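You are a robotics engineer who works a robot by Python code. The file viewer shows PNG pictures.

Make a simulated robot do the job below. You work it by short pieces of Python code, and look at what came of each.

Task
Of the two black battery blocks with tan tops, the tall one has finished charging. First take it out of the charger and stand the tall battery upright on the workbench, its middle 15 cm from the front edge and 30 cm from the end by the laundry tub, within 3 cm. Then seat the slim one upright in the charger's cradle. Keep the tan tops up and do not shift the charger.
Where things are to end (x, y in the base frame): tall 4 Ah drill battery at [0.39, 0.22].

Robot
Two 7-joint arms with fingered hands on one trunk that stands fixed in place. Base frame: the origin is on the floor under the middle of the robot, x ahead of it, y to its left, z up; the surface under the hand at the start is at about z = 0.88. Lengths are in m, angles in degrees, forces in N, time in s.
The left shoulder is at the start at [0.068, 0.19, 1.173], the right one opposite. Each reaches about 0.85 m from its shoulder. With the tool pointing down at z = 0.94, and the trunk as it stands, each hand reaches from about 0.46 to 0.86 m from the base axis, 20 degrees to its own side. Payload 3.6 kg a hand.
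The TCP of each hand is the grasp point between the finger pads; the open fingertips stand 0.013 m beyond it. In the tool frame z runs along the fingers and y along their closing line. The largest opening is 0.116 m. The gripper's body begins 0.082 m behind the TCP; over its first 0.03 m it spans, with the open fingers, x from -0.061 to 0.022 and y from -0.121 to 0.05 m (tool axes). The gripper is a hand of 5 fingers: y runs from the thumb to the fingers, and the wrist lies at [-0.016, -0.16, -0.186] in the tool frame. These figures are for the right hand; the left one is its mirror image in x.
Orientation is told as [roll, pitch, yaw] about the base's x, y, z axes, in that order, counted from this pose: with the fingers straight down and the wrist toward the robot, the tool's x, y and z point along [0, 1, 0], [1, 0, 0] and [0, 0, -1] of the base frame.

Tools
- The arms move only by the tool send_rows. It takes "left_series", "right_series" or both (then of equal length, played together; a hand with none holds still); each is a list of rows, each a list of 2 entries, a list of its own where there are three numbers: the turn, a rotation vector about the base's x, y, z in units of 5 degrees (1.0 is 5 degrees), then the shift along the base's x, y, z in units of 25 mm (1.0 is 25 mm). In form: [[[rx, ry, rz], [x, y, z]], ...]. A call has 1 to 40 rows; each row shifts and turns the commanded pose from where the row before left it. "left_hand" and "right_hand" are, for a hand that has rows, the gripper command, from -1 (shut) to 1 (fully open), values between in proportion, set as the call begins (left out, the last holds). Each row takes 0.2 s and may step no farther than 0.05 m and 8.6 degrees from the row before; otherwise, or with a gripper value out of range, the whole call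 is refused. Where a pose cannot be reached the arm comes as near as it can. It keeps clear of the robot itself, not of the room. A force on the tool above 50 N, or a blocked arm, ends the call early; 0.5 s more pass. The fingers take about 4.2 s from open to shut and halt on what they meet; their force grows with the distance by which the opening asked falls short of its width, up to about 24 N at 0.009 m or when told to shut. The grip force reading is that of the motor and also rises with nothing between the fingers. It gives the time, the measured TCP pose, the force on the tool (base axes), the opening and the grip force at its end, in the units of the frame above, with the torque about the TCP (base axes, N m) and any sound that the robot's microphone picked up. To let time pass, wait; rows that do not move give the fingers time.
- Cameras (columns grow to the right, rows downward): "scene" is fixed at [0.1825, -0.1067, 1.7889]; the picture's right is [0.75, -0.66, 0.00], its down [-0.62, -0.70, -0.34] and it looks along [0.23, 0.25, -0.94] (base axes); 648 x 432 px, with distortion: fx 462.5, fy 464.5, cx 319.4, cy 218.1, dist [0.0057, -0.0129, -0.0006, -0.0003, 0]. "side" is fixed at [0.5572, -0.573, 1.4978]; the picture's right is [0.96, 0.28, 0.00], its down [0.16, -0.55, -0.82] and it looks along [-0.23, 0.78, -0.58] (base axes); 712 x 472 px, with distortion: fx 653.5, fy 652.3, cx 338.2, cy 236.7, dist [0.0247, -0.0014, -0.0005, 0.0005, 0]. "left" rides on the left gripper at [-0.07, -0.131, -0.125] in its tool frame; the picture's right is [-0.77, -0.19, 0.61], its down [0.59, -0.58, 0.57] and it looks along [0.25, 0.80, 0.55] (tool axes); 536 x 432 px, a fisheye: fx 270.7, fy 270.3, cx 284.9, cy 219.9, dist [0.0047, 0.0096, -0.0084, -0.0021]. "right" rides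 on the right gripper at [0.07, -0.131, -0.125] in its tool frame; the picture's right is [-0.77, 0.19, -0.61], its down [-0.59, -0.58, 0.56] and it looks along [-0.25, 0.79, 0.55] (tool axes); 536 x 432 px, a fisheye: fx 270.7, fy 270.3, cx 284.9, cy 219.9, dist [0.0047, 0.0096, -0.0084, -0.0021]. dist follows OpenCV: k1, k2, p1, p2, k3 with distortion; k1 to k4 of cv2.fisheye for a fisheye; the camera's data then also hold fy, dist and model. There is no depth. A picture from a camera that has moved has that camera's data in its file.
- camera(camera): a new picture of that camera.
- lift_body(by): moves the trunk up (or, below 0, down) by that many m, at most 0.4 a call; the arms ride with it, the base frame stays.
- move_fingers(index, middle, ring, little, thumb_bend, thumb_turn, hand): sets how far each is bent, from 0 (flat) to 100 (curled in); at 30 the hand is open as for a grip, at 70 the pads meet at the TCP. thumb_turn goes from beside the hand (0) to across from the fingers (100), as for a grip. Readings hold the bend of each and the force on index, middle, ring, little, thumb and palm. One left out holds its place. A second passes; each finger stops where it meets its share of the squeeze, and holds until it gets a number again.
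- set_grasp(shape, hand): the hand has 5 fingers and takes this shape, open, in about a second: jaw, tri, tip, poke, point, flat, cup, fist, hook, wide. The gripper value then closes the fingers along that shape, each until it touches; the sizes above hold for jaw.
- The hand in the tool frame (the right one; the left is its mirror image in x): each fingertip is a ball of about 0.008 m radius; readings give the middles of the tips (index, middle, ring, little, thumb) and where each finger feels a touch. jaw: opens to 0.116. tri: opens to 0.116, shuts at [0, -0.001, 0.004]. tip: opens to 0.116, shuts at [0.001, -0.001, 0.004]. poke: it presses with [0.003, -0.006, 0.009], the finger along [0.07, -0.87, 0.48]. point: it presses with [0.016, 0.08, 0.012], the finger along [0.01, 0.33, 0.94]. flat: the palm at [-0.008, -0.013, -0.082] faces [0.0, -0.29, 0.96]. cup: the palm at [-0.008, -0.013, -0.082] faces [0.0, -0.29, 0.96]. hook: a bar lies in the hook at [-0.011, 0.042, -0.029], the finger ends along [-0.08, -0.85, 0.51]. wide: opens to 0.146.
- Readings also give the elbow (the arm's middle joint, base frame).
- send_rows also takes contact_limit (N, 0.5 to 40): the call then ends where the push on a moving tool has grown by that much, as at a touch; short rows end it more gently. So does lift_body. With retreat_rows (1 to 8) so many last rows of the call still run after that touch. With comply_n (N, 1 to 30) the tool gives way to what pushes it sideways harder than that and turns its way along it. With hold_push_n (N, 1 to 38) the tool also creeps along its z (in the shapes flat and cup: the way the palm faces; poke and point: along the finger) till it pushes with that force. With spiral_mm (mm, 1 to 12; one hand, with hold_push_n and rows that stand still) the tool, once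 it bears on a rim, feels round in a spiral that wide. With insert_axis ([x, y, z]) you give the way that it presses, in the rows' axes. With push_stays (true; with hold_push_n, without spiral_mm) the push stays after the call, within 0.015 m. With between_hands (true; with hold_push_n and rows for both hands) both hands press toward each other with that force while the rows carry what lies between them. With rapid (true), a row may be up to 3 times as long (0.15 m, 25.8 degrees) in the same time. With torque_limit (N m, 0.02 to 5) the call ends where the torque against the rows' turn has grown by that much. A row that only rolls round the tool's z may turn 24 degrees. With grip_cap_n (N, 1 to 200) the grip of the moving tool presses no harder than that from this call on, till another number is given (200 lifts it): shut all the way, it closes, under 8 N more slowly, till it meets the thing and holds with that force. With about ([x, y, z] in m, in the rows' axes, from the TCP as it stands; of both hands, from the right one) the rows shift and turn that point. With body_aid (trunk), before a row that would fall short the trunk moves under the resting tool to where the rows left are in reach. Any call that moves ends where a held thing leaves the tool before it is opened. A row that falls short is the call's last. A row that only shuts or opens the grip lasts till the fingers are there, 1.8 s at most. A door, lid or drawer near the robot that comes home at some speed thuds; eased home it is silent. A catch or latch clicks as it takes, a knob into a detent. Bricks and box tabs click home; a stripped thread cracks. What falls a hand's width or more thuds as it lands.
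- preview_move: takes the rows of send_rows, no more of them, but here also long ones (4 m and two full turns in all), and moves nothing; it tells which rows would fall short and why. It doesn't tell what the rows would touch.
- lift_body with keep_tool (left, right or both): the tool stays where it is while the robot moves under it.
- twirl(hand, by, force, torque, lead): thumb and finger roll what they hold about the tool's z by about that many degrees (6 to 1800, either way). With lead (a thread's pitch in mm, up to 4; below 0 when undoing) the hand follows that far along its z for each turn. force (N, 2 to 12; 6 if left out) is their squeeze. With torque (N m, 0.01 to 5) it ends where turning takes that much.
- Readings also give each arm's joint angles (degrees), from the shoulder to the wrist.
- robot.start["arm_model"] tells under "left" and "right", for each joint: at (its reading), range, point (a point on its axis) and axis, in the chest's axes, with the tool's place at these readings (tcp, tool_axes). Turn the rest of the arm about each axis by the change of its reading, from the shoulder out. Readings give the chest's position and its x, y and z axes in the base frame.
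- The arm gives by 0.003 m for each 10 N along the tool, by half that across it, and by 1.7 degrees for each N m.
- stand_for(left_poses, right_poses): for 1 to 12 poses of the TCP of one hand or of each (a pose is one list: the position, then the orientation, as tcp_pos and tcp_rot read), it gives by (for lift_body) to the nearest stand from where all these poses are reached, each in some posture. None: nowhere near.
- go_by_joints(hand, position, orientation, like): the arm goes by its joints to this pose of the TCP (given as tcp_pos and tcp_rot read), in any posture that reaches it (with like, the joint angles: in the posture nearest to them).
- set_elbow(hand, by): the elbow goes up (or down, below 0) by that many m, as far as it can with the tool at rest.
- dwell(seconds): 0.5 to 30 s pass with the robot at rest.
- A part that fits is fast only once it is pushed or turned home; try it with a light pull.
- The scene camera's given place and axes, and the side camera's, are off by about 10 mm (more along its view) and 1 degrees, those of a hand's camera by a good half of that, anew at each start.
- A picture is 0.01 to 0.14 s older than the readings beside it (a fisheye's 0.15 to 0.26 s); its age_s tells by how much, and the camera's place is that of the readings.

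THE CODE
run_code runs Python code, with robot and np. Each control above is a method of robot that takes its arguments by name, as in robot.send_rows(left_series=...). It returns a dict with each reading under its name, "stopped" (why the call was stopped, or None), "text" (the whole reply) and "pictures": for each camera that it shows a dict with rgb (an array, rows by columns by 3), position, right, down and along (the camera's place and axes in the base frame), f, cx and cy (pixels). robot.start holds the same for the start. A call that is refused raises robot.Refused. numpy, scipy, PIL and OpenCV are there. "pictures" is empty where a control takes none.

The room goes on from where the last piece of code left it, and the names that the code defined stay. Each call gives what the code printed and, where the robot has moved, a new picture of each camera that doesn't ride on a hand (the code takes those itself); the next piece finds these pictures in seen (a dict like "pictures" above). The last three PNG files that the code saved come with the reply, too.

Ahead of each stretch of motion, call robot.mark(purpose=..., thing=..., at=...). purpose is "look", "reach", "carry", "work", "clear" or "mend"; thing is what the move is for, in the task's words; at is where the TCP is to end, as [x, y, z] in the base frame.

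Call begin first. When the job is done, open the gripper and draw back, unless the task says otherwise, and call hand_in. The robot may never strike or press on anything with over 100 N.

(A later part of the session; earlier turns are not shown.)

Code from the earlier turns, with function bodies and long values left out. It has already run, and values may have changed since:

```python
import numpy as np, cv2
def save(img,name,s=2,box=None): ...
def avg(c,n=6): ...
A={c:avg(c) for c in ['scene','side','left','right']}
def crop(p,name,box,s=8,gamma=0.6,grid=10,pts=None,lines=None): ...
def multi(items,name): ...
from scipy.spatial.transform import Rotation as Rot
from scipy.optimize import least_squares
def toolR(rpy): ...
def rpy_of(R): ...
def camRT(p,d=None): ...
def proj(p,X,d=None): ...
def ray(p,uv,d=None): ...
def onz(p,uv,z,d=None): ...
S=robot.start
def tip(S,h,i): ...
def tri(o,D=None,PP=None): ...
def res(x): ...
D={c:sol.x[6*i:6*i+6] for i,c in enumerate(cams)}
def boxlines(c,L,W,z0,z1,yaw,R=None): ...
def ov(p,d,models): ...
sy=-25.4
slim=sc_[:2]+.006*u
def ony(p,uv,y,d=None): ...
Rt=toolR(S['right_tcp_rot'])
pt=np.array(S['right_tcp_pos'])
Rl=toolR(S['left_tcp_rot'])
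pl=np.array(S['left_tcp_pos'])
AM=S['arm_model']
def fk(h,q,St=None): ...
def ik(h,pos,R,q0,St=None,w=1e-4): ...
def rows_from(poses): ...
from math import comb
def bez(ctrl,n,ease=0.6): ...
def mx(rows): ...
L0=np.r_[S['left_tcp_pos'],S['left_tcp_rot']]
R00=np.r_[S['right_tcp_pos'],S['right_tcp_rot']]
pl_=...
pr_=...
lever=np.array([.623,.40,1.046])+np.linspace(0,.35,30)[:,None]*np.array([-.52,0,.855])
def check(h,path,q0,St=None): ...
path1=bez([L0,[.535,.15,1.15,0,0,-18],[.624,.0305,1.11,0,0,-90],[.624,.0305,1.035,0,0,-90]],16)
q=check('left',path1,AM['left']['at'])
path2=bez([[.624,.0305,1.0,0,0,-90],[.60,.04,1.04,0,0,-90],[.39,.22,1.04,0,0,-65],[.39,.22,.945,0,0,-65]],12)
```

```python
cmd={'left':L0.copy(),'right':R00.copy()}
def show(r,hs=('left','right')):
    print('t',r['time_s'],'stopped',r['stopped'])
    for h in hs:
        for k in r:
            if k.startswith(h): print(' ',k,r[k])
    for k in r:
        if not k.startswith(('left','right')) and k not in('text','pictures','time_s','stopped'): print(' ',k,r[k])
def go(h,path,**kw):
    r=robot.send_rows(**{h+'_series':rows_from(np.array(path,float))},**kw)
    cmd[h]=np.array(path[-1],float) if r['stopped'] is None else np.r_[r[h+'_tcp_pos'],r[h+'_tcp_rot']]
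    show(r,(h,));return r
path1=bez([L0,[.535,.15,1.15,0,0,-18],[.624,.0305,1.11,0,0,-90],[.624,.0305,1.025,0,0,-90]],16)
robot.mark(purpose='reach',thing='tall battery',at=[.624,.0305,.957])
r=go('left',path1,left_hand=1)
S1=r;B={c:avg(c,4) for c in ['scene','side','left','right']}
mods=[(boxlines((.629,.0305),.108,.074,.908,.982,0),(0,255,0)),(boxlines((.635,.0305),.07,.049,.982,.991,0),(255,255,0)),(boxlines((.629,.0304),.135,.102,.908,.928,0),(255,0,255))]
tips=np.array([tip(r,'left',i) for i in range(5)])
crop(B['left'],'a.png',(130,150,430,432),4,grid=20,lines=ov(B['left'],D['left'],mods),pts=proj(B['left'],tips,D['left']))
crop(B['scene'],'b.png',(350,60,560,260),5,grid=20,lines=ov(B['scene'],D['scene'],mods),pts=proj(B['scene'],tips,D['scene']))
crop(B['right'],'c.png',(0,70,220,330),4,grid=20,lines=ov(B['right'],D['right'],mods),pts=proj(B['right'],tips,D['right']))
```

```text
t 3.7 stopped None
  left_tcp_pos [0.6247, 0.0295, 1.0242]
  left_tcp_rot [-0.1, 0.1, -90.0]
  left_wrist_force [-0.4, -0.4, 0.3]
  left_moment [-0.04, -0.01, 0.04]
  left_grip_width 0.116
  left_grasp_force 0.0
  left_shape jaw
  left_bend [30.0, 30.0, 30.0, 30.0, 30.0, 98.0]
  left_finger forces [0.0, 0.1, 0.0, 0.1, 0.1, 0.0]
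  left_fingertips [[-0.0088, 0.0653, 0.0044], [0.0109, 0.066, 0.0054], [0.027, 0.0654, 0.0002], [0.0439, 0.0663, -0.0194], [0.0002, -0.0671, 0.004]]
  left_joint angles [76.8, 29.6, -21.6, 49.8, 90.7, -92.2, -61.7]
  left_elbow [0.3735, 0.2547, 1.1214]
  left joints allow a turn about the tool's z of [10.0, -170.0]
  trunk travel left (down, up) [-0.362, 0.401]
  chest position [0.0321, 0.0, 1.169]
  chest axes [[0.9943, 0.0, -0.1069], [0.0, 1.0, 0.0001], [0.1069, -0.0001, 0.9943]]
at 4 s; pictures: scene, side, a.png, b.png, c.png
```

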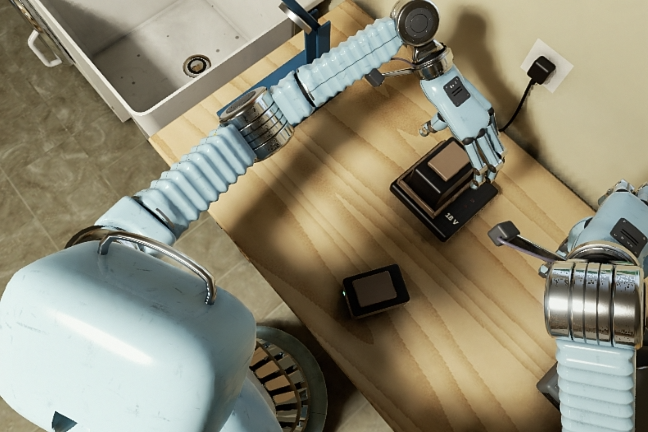

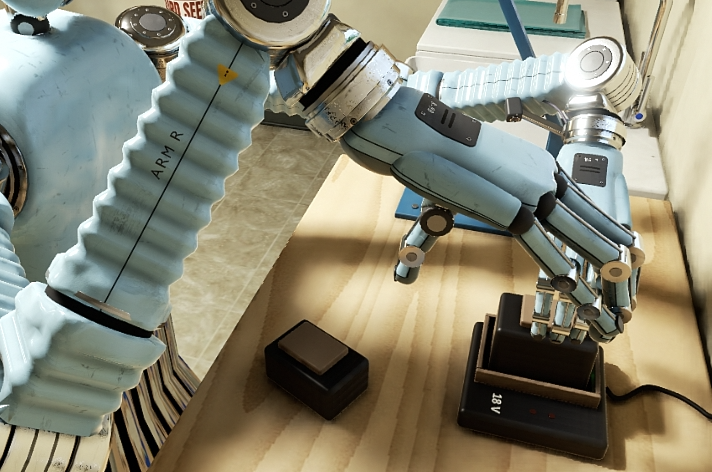

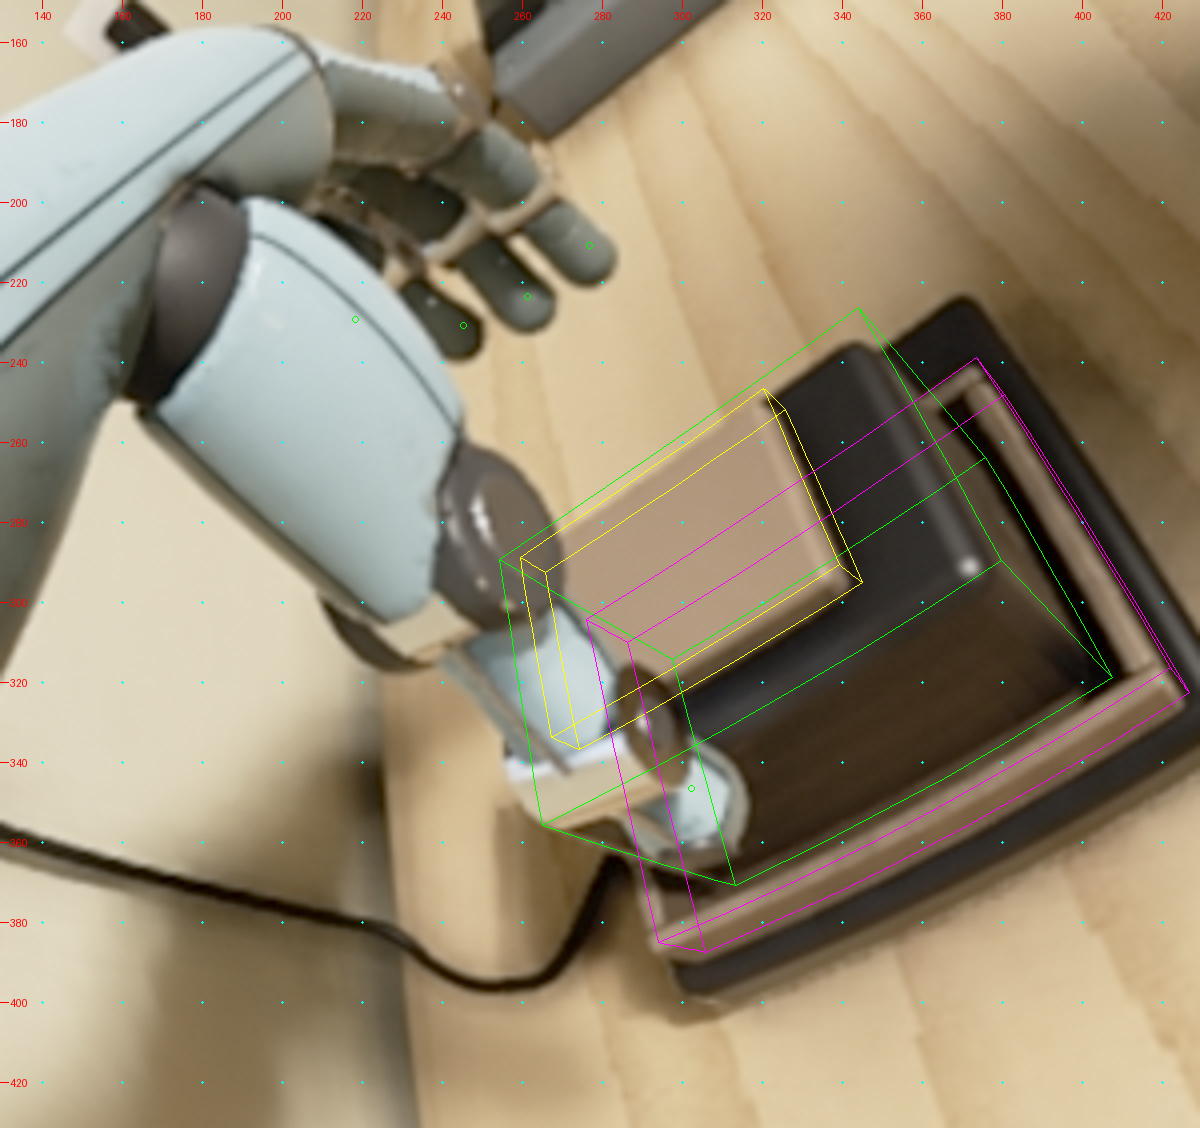

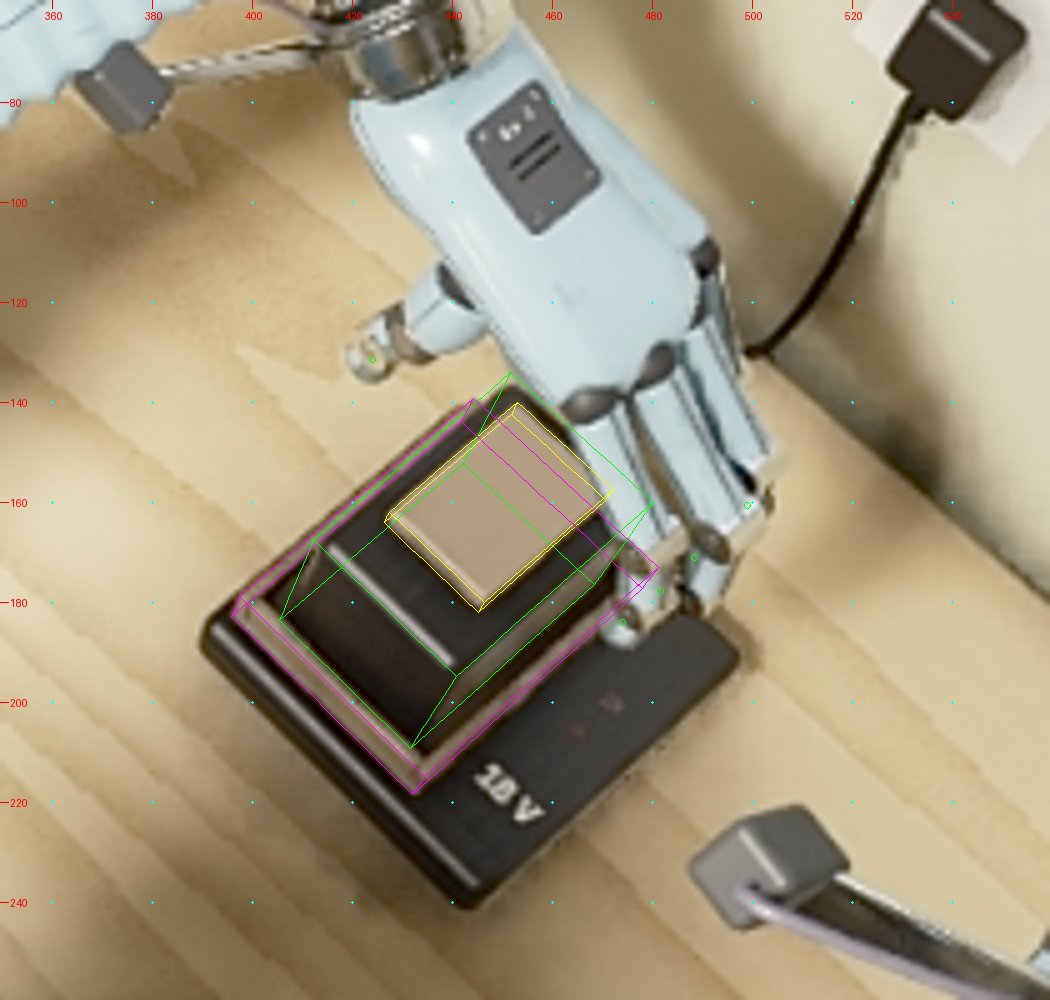

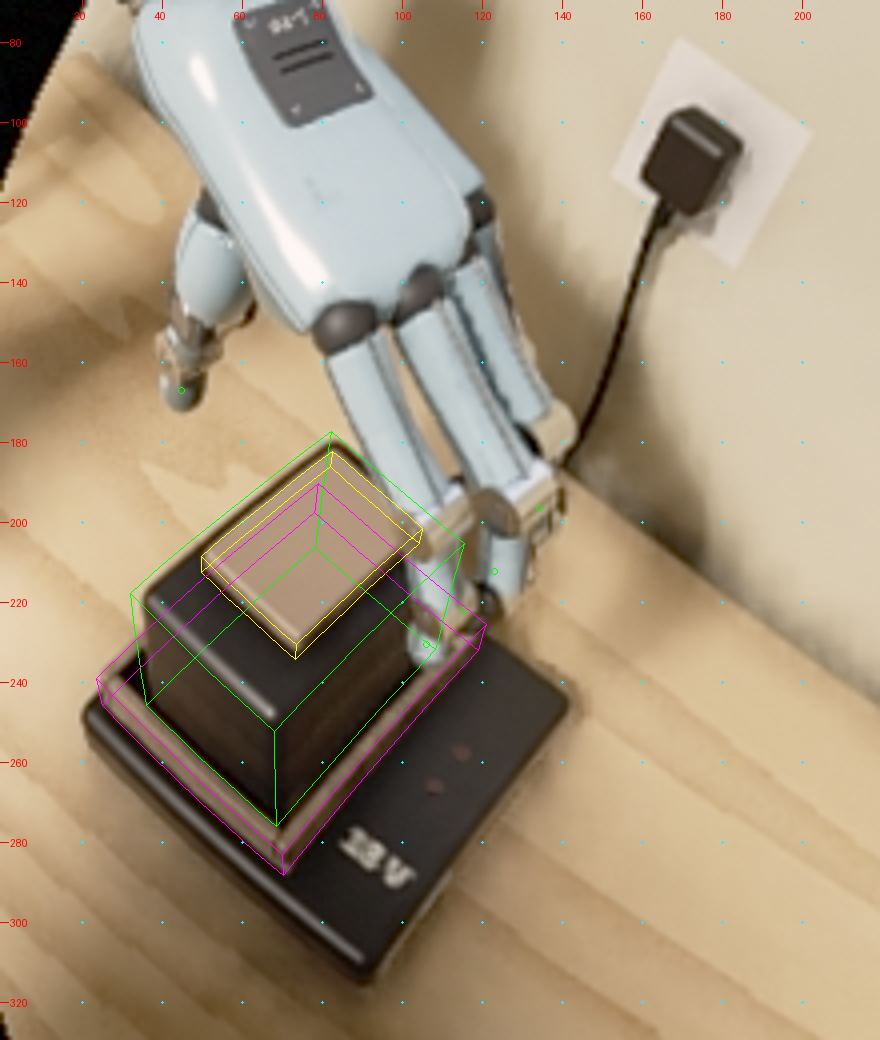

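```python
p=bez([cmd['left'],[.622,.031,.954,0,0,-90]],5)
r=go('left',p,left_hand=0.8)
if r['stopped'] is None and np.linalg.norm(r['left_wrist_force'])<3:
    r=go('left',[cmd['left']]*2,left_hand=-1)
S2=r;B={c:avg(c,3) for c in ['scene','side','left','right']}
crop(B['left'],'a.png',(130,100,480,432),3,grid=20,lines=ov(B['left'],D['left'],mods[1:]))
crop(B['right'],'c.png',(0,110,180,330),5,grid=20,lines=ov(B['right'],D['right'],mods[1:]))
```

```text
t 5.3 stopped None
  left_tcp_pos [0.6236, 0.0309, 0.9534]
  left_tcp_rot [-0.1, 0.0, -90.0]
  left_wrist_force [-0.7, 0.1, 0.2]
  left_moment [0.0, 0.04, 0.0]
  left_grip_width 0.1063
  left_grasp_force 0.0
  left_shape jaw
  left_bend [34.0, 34.0, 34.0, 35.0, 33.0, 98.0]
  left_finger forces [0.1, 0.0, 0.0, 0.0, 0.0, 0.1]
  left_fingertips [[-0.0088, 0.0597, 0.0053], [0.0102, 0.0595, 0.0049], [0.0276, 0.0609, -0.0006], [0.0438, 0.0633, -0.0161], [-0.0006, -0.0617, 0.0032]]
  left_joint angles [70.0, 27.7, -22.2, 50.3, 88.7, -88.1, -66.6]
  left_elbow [0.3631, 0.2576, 1.0837]
  left joints allow a turn about the tool's z of [10.0, -130.0]
  trunk travel left (down, up) [-0.362, 0.401]
  chest position [0.0322, 0.0, 1.169]
  chest axes [[0.9943, 0.0, -0.107], [0.0, 1.0, 0.0001], [0.107, -0.0001, 0.9943]]
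t 7.0 stopped None
  left_tcp_pos [0.6232, 0.0305, 0.954]
  left_tcp_rot [-0.2, -0.4, -90.1]
  left_wrist_force [-0.3, 0.7, 1.0]
  left_mean force [-0.03, 0.17, 0.19]
  left_moment [-0.27, -0.02, -0.09]
  left_grip_width 0.083
  left_grasp_force 23.8
  left_shape jaw
  left_bend [42.0, 42.0, 43.0, 45.0, 41.0, 99.0]
  left_finger forces [13.7, 6.5, 5.0, 2.4, 28.0, 0.0]
  left_fingertips [[-0.0082, 0.0485, 0.0052], [0.0099, 0.0479, 0.0053], [0.027, 0.047, 0.0006], [0.0448, 0.0471, -0.0171], [-0.0009, -0.0483, 0.0057]]
  left_touch [[-0.0084, 0.043, 0.0042], [0.0099, 0.0428, 0.0036], [0.0272, 0.0427, -0.0006], [0.0438, 0.0421, -0.0204], [-0.0027, -0.029, -0.0269]]
  left_joint angles [70.0, 27.7, -22.0, 50.1, 89.0, -88.1, -67.0]
  left_elbow [0.3631, 0.2576, 1.0837]
  left joints allow a turn about the tool's z of [10.0, -130.0]
  trunk travel left (down, up) [-0.362, 0.401]
  chest position [0.0321, 0.0, 1.169]
  chest axes [[0.9943, 0.0, -0.1069], [0.0, 1.0, 0.0001], [0.1069, -0.0001, 0.9943]]
at 7 s; pictures: scene, side, a.png, c.png
```

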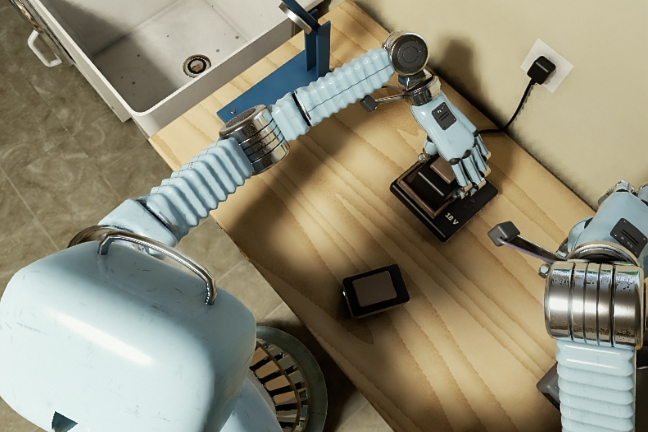

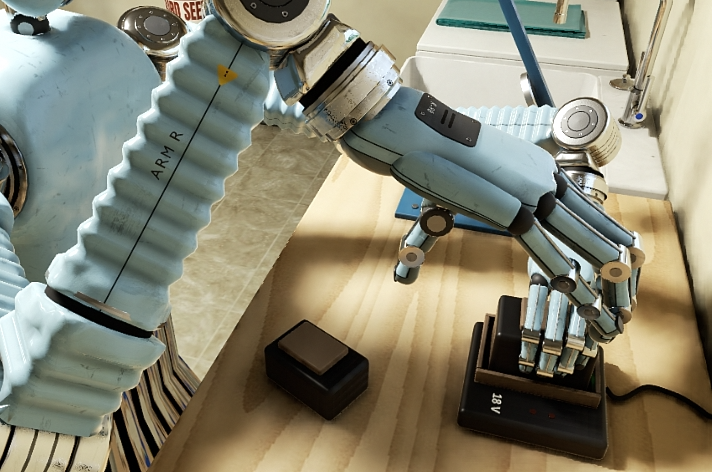

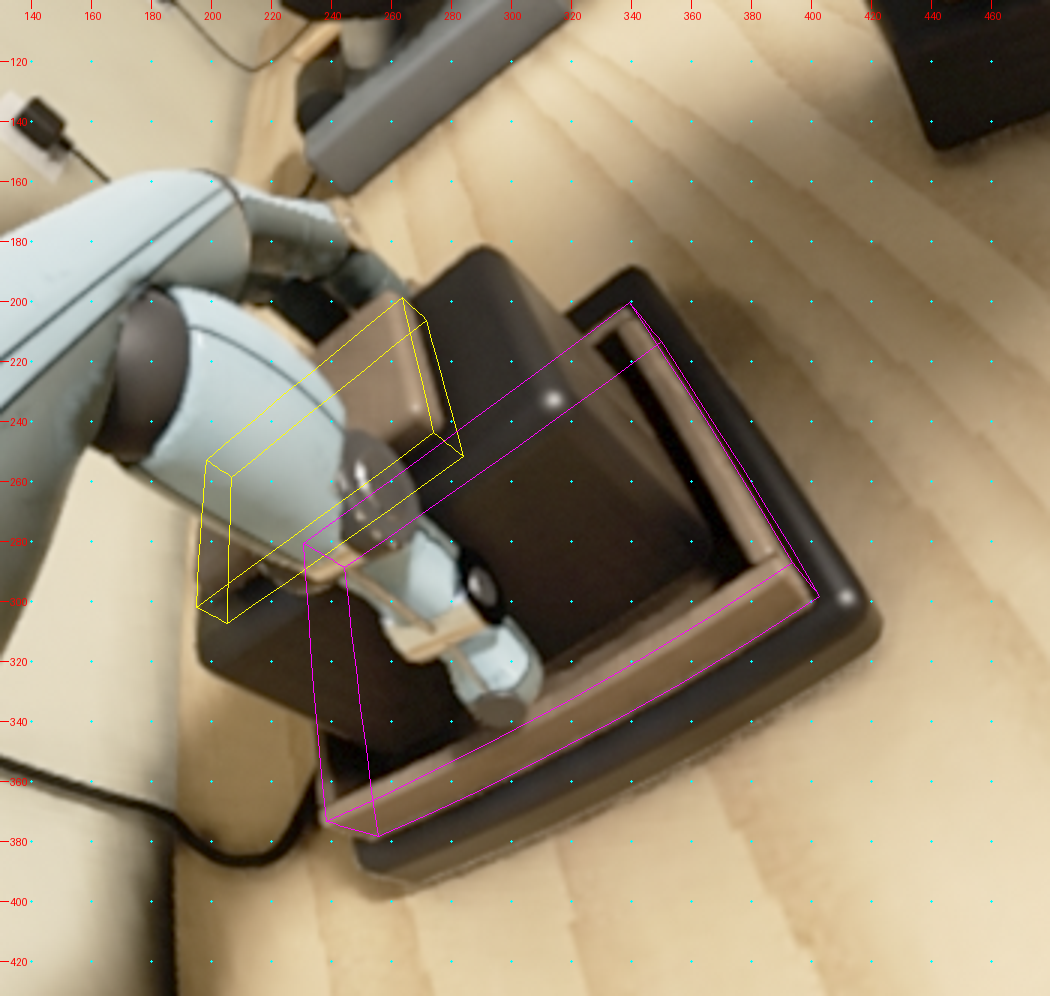

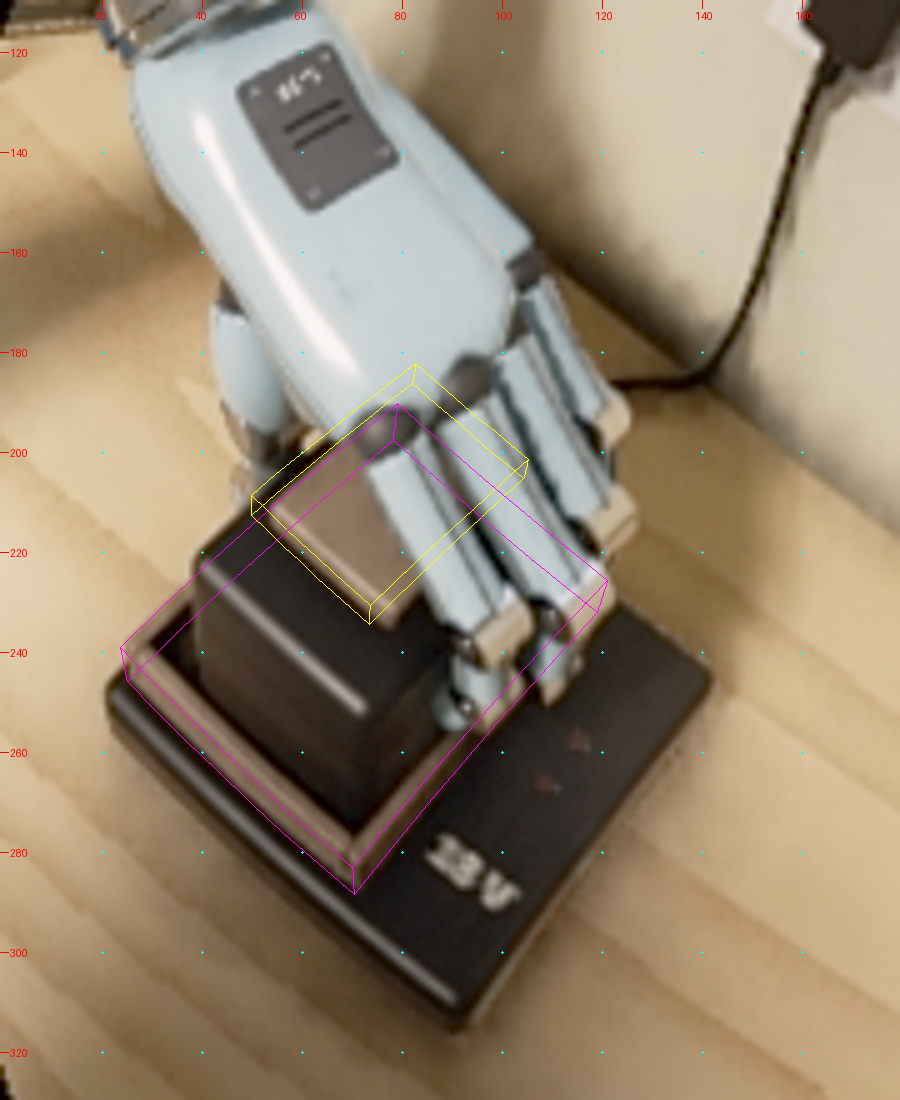

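```python
robot.mark(purpose='carry',thing='tall battery',at=[.39,.22,.927])
p=bez([cmd['left'],[.622,.034,1.002,0,0,-90]],6,ease=0.8)
r=go('left',p)
S3=r;B={c:avg(c,4) for c in ['scene','side','left','right']}
def held(r,h,off,H,rot=(0,0,0),sgn=1):
    R=toolR(r[h+'_tcp_rot']);c=np.array(r[h+'_tcp_pos'])+R@np.array(off)
    Rb=R@Rot.from_rotvec(np.radians(rot)).as_matrix()@np.diag([1,-1,-1])
    return [(boxlines(c,.108,.073,-H,0,0,Rb),(0,255,0)),(boxlines(c+Rb@[.006*sgn,0,0],.07,.049,0,.009,0,Rb),(255,255,0))]
m=held(r,'left',[.006,.0065,-.028],.074)+mods[2:]
crop(B['left'],'a.png',(130,100,480,432),3,grid=20,lines=ov(B['left'],D['left'],m))
crop(B['side'],'b.png',(445,230,645,470),4,grid=20,lines=ov(B['side'],D['side'],m))
crop(B['right'],'c.png',(0,110,180,330),5,grid=20,lines=ov(B['right'],D['right'],m))
```

```text
t 8.4 stopped None
  left_tcp_pos [0.6236, 0.0343, 1.0013]
  left_tcp_rot [-0.2, 0.0, -89.9]
  left_wrist_force [-0.1, 0.4, -6.2]
  left_moment [0.01, 0.05, 0.01]
  left_grip_width 0.083
  left_grasp_force 24.1
  left_shape jaw
  left_bend [42.0, 42.0, 43.0, 45.0, 41.0, 99.0]
  left_finger forces [13.1, 6.4, 4.9, 2.6, 26.7, 0.0]
  left_fingertips [[-0.0082, 0.0485, 0.0052], [0.0096, 0.048, 0.0049], [0.027, 0.047, 0.0006], [0.0443, 0.047, -0.0162], [-0.0009, -0.0483, 0.0057]]
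  left_touch [[-0.0078, 0.0428, 0.0043], [0.0112, 0.0418, 0.0046], [0.0269, 0.0424, 0.0006], [0.0437, 0.0423, -0.0184], [-0.0026, -0.0298, -0.0265]]
  left_joint angles [74.0, 29.3, -20.9, 50.9, 89.6, -91.6, -62.9]
  left_elbow [0.3694, 0.2581, 1.1105]
  left joints allow a turn about the tool's z of [10.0, -120.0]
  trunk travel left (down, up) [-0.362, 0.401]
  chest position [0.0326, -0.0003, 1.17]
  chest axes [[0.9942, 0.0, -0.1075], [0.0, 1.0, 0.0001], [0.1075, -0.0001, 0.9942]]
at 8 s; pictures: scene, side, a.png, b.png, c.png
```

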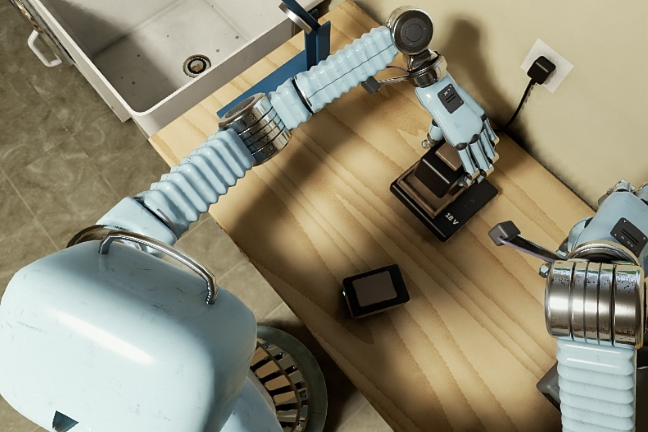

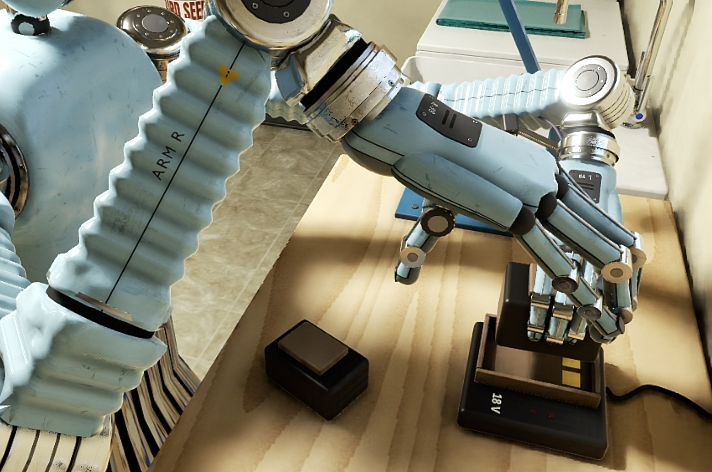

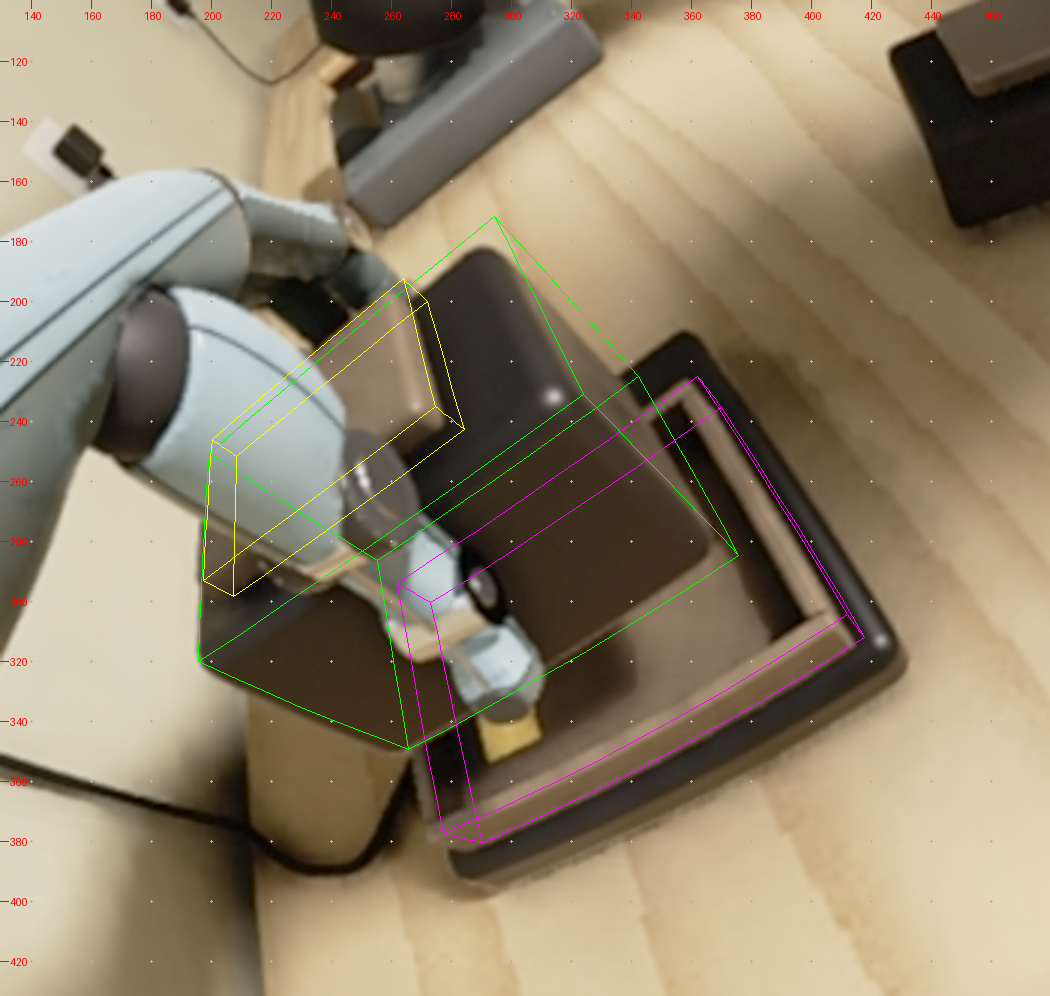

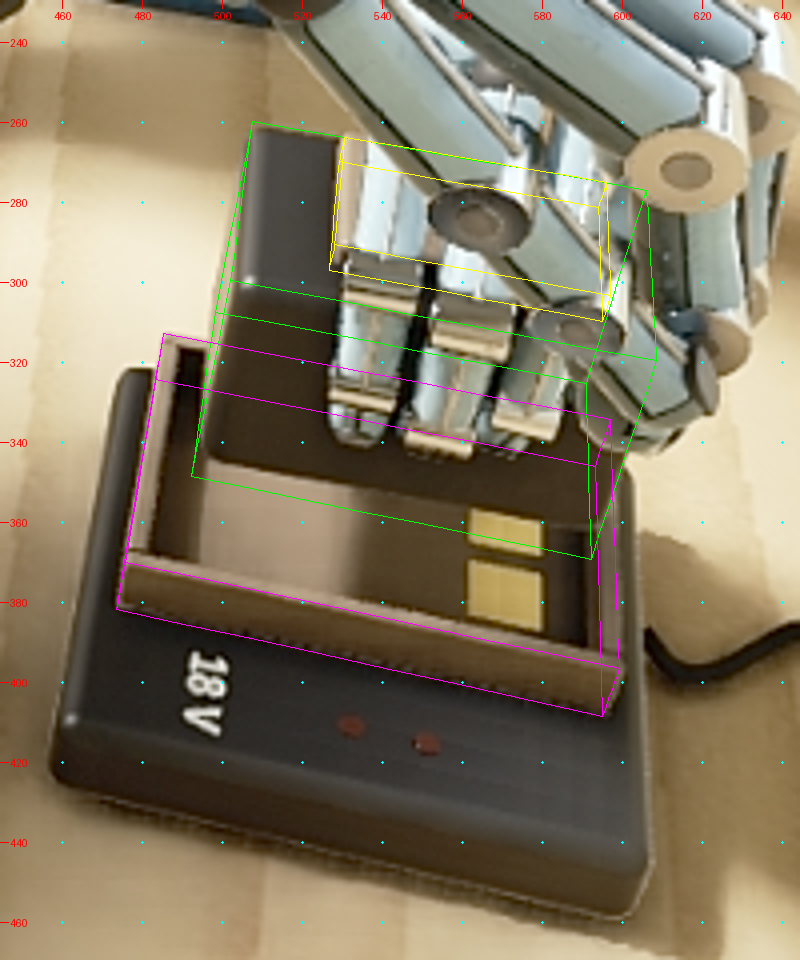

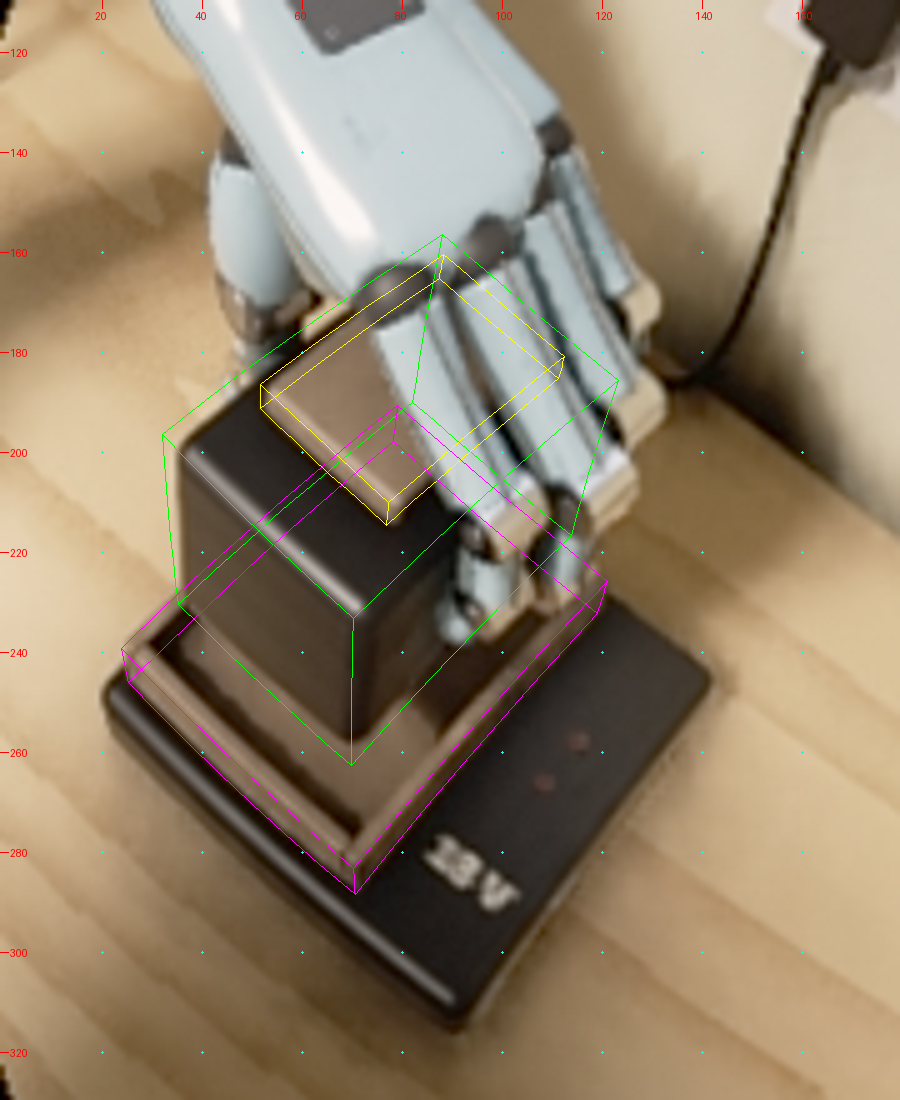

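```python
yaw=-65
T=np.array([.39,.22,0])-toolR([0,0,yaw])@np.array([.007,.0065,0]);print(T)
p=bez([cmd['left'],[.58,.04,1.03,0,0,-87],[T[0],T[1]-.01,1.03,0,0,yaw],[T[0],T[1],.938,0,0,yaw]],13)
print(mx(rows_from(p)));pv=robot.preview_move(left_series=rows_from(np.vstack([p,[T[0],T[1],.915,0,0,yaw]])))['text'];print(pv)
if pv.startswith('every'):
    robot.mark(purpose='carry',thing='tall battery',at=[float(T[0]),float(T[1]),.924])
    r=go('left',p)
    if r['stopped'] is None and r['left_wrist_force'][2]<-4.5:
        r=go('left',np.linspace(cmd['left'],[T[0],T[1],.916,0,0,yaw],10),contact_limit=4)
S4=r;B={c:avg(c,4) for c in ['scene','side','left','right']}
m=held(r,'left',[.007,.0065,-.028],.071)
crop(B['left'],'a.png',(130,100,480,432),3,grid=20,lines=ov(B['left'],D['left'],m))
crop(B['side'],'b.png',(300,140,480,320),5,grid=20,lines=ov(B['side'],D['side'],m))
crop(B['right'],'c.png',(10,170,160,325),7,lines=ov(B['right'],D['right'],mods[2:]))
```

```text
[0.3809 0.2229 0.    ]
(np.float64(2.7511768792456897), np.float64(0.03357180525849259))
every row is in reach
left fingertips at the last pose, as now bent (base frame): [[0.395, 0.176, 0.91], [0.411, 0.183, 0.91], [0.427, 0.192, 0.915], [0.441, 0.198, 0.931], [0.362, 0.266, 0.909]]
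t 10.9 stopped stopped in row 11 (left hand): the held thing left the tool; the commanded pose is now the measured one
  left_tcp_pos [0.4072, 0.1948, 0.9845]
  left_tcp_rot [0.4, -0.3, -67.6]
  left_wrist_force [0.5, 0.0, -0.2]
  left_moment [0.01, 0.02, 0.05]
  left_grip_width 0.0316
  left_grasp_force 0.1
  left_shape jaw
  left_bend [58.0, 55.0, 51.0, 51.0, 55.0, 100.0]
  left_finger forces [0.1, 0.1, 0.1, 0.1, 0.0, 0.1]
  left_fingertips [[-0.0086, 0.0242, 0.0048], [0.0099, 0.0294, 0.0042], [0.0263, 0.0362, 0.0002], [0.0434, 0.0402, -0.0172], [0.0006, -0.0277, 0.005]]
  left_joint angles [17.3, 57.7, 11.6, 122.6, 97.9, -83.4, -29.3]
  left_elbow [0.1385, 0.4521, 1.0145]
  left joints allow a turn about the tool's z of [180.0, -30.0]
  trunk travel left (down, up) [-0.361, 0.401]
  chest position [0.0324, -0.0004, 1.1701]
  chest axes [[0.9942, 0.0001, -0.1072], [-0.0001, 1.0, 0.0002], [0.1072, -0.0002, 0.9942]]
  stopped in row 11 (left hand) the held thing left the tool; the commanded pose is now the measured one
at 12 s; pictures: scene, side, a.png, b.png, c.png
```

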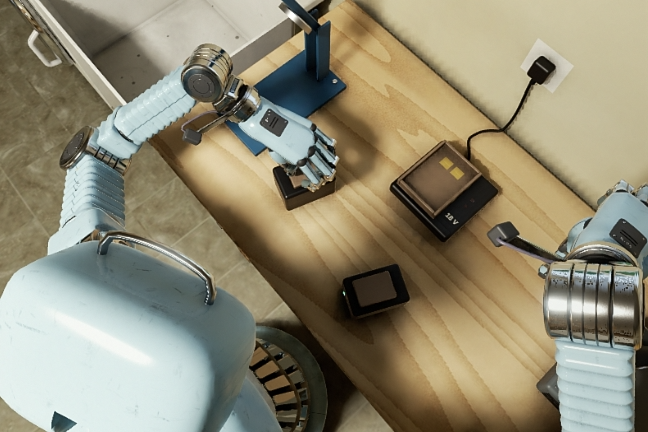

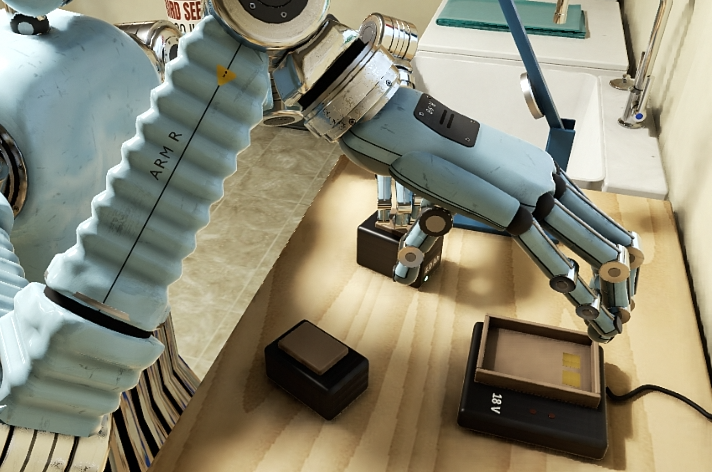

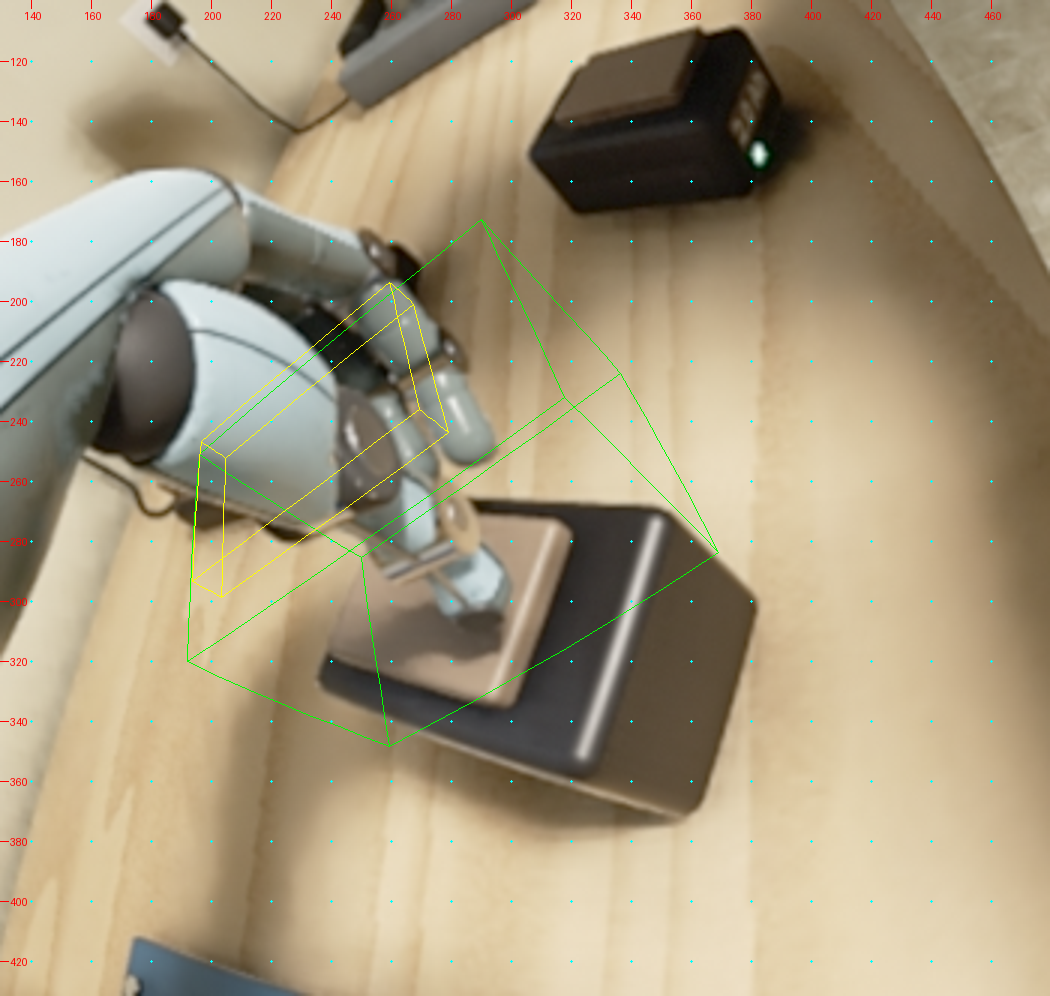

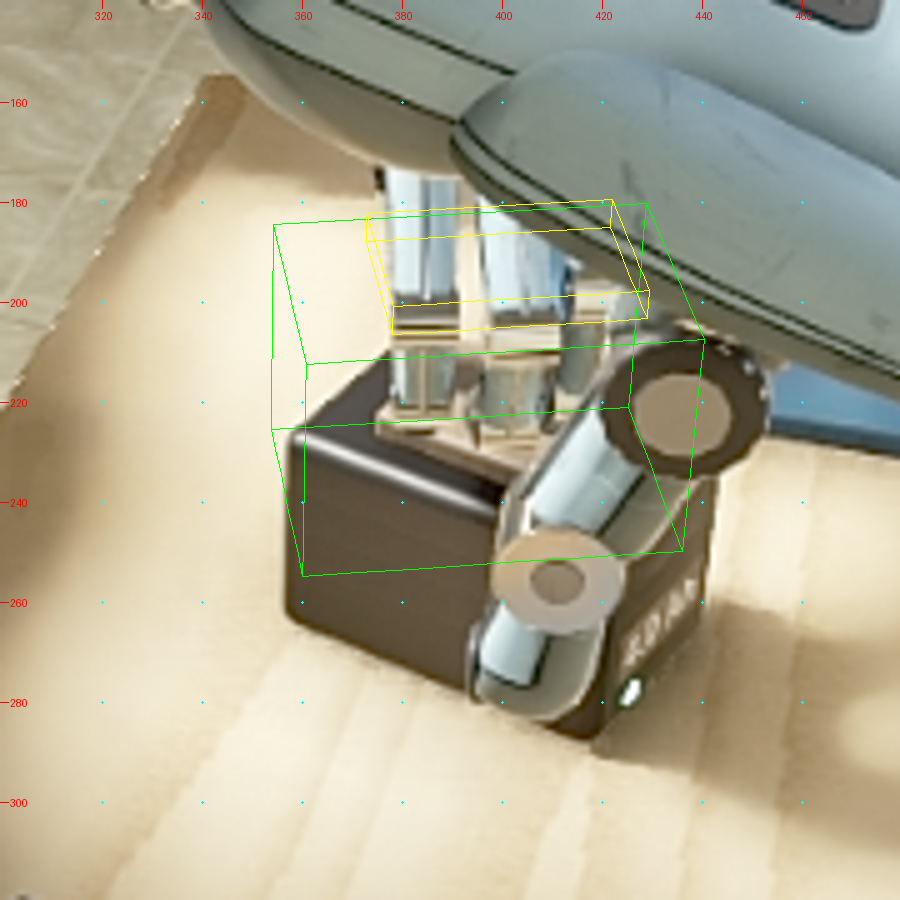

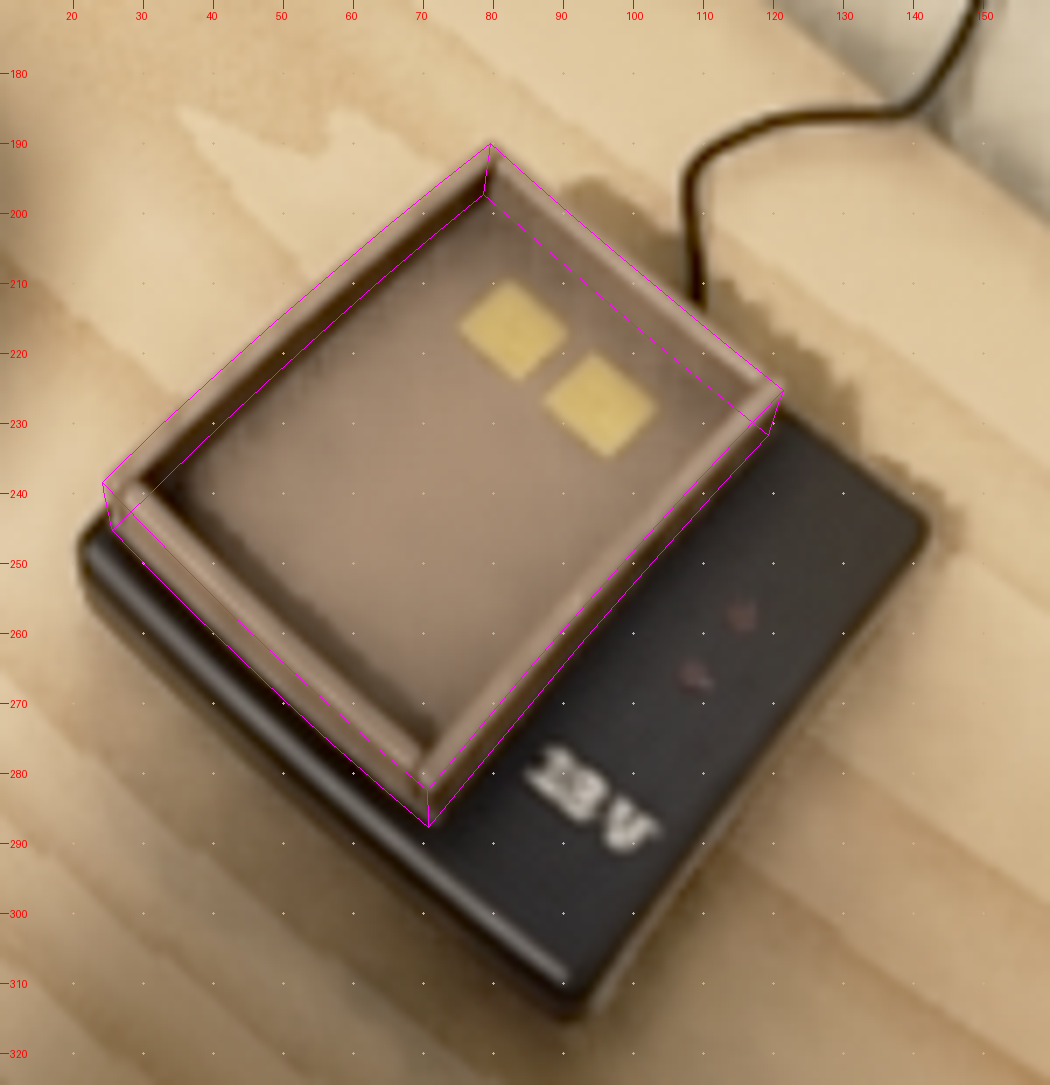

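```python
print(S4['text'])
r=robot.camera(camera='left');print(r['text'])
B={c:avg(c,4) for c in ['scene','side','left','right']}
Q=onz(B['left'],[(314.5,272.8),(293.8,331.8),(239.5,312.8)],.961,D['left']);print(Q)
e=Q[2]-Q[1];print(np.linalg.norm(e),np.linalg.norm(Q[0]-Q[1]),np.degrees(np.arctan2(e[1],e[0])))
ty=np.degrees(np.arctan2(e[1],e[0]));u=e/np.linalg.norm(e)
tc=(Q[0]+Q[1])/2+.029*u;print(tc)
def bat(c,yaw,z0,z1,sg=1):
    u=np.array([np.cos(np.radians(yaw)),np.sin(np.radians(yaw))])
    return [(boxlines(c[:2],.108,.073,z0,z1,yaw),(0,255,0)),(boxlines(np.array(c[:2])+.006*sg*u,.07,.049,z1,z1+.009,yaw),(255,255,0))]
m=bat(tc,ty,.881,.952)+bat(slim,sy,.881,.931,-1)
crop(B['left'],'a.png',(180,100,430,400),4,grid=20,lines=ov(B['left'],D['left'],m))
crop(B['side'],'b.png',(340,180,460,300),8,grid=20,lines=ov(B['side'],D['side'],m))
crop(B['scene'],'c.png',(255,130,355,225),9,lines=ov(B['scene'],D['scene'],m))
```

```text
time_s: 10.9
left_tcp_pos: [0.4072, 0.1948, 0.9845]
left_tcp_rot: [0.4, -0.3, -67.6]
left_wrist_force: [0.5, 0.0, -0.2]
left_moment: [0.01, 0.02, 0.05]
left_grip_width: 0.0316
left_grasp_force: 0.1
left_shape: jaw
left_bend: [58.0, 55.0, 51.0, 51.0, 55.0, 100.0]
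left_finger forces: [0.1, 0.1, 0.1, 0.1, 0.0, 0.1]
left_fingertips: [[-0.0086, 0.0242, 0.0048], [0.0099, 0.0294, 0.0042], [0.0263, 0.0362, 0.0002], [0.0434, 0.0402, -0.0172], [0.0006, -0.0277, 0.005]]
left_joint angles: [17.3, 57.7, 11.6, 122.6, 97.9, -83.4, -29.3]
left_elbow: [0.1385, 0.4521, 1.0145]
right_tcp_pos: [0.5657, -0.1935, 1.1953]
right_tcp_rot: [0.0, 0.1, 0.1]
right_wrist_force: [0.3, -0.4, 0.2]
right_moment: [-0.01, 0.02, 0.0]
right_grip_width: 0.116
right_grasp_force: 0.1
right_shape: jaw
right_bend: [30.0, 30.0, 30.0, 30.0, 30.0, 98.0]
right_finger forces: [0.0, 0.0, 0.1, 0.0, 0.1, 0.0]
right_fingertips: [[0.0096, 0.0655, 0.0049], [-0.0095, 0.066, 0.0053], [-0.0278, 0.066, 0.0001], [-0.0441, 0.0659, -0.0202], [-0.0003, -0.0665, 0.0038]]
right_joint angles: [75.0, 60.3, -18.6, 110.4, 58.9, -105.1, 45.9]
right_elbow: [0.309, -0.3946, 1.1825]
left joints allow a turn about the tool's z of: [180.0, -30.0]
trunk travel left (down, up): [-0.361, 0.401]
chest position: [0.0324, -0.0004, 1.1701]
chest axes: [[0.9942, 0.0001, -0.1072], [-0.0001, 1.0, 0.0002], [0.1072, -0.0002, 0.9942]]
stopped in row 11 (left hand): the held thing left the tool; the commanded pose is now the measured one
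taken
[[0.3881 0.1958 0.961 ]
 [0.402  0.2407 0.961 ]
 [0.4646 0.2182 0.961 ]]
0.06656520670402416 0.04698424455050639 -19.773199175049967
[0.4223 0.2084 0.961 ]
at 12 s; pictures: a.png, b.png, c.png
```

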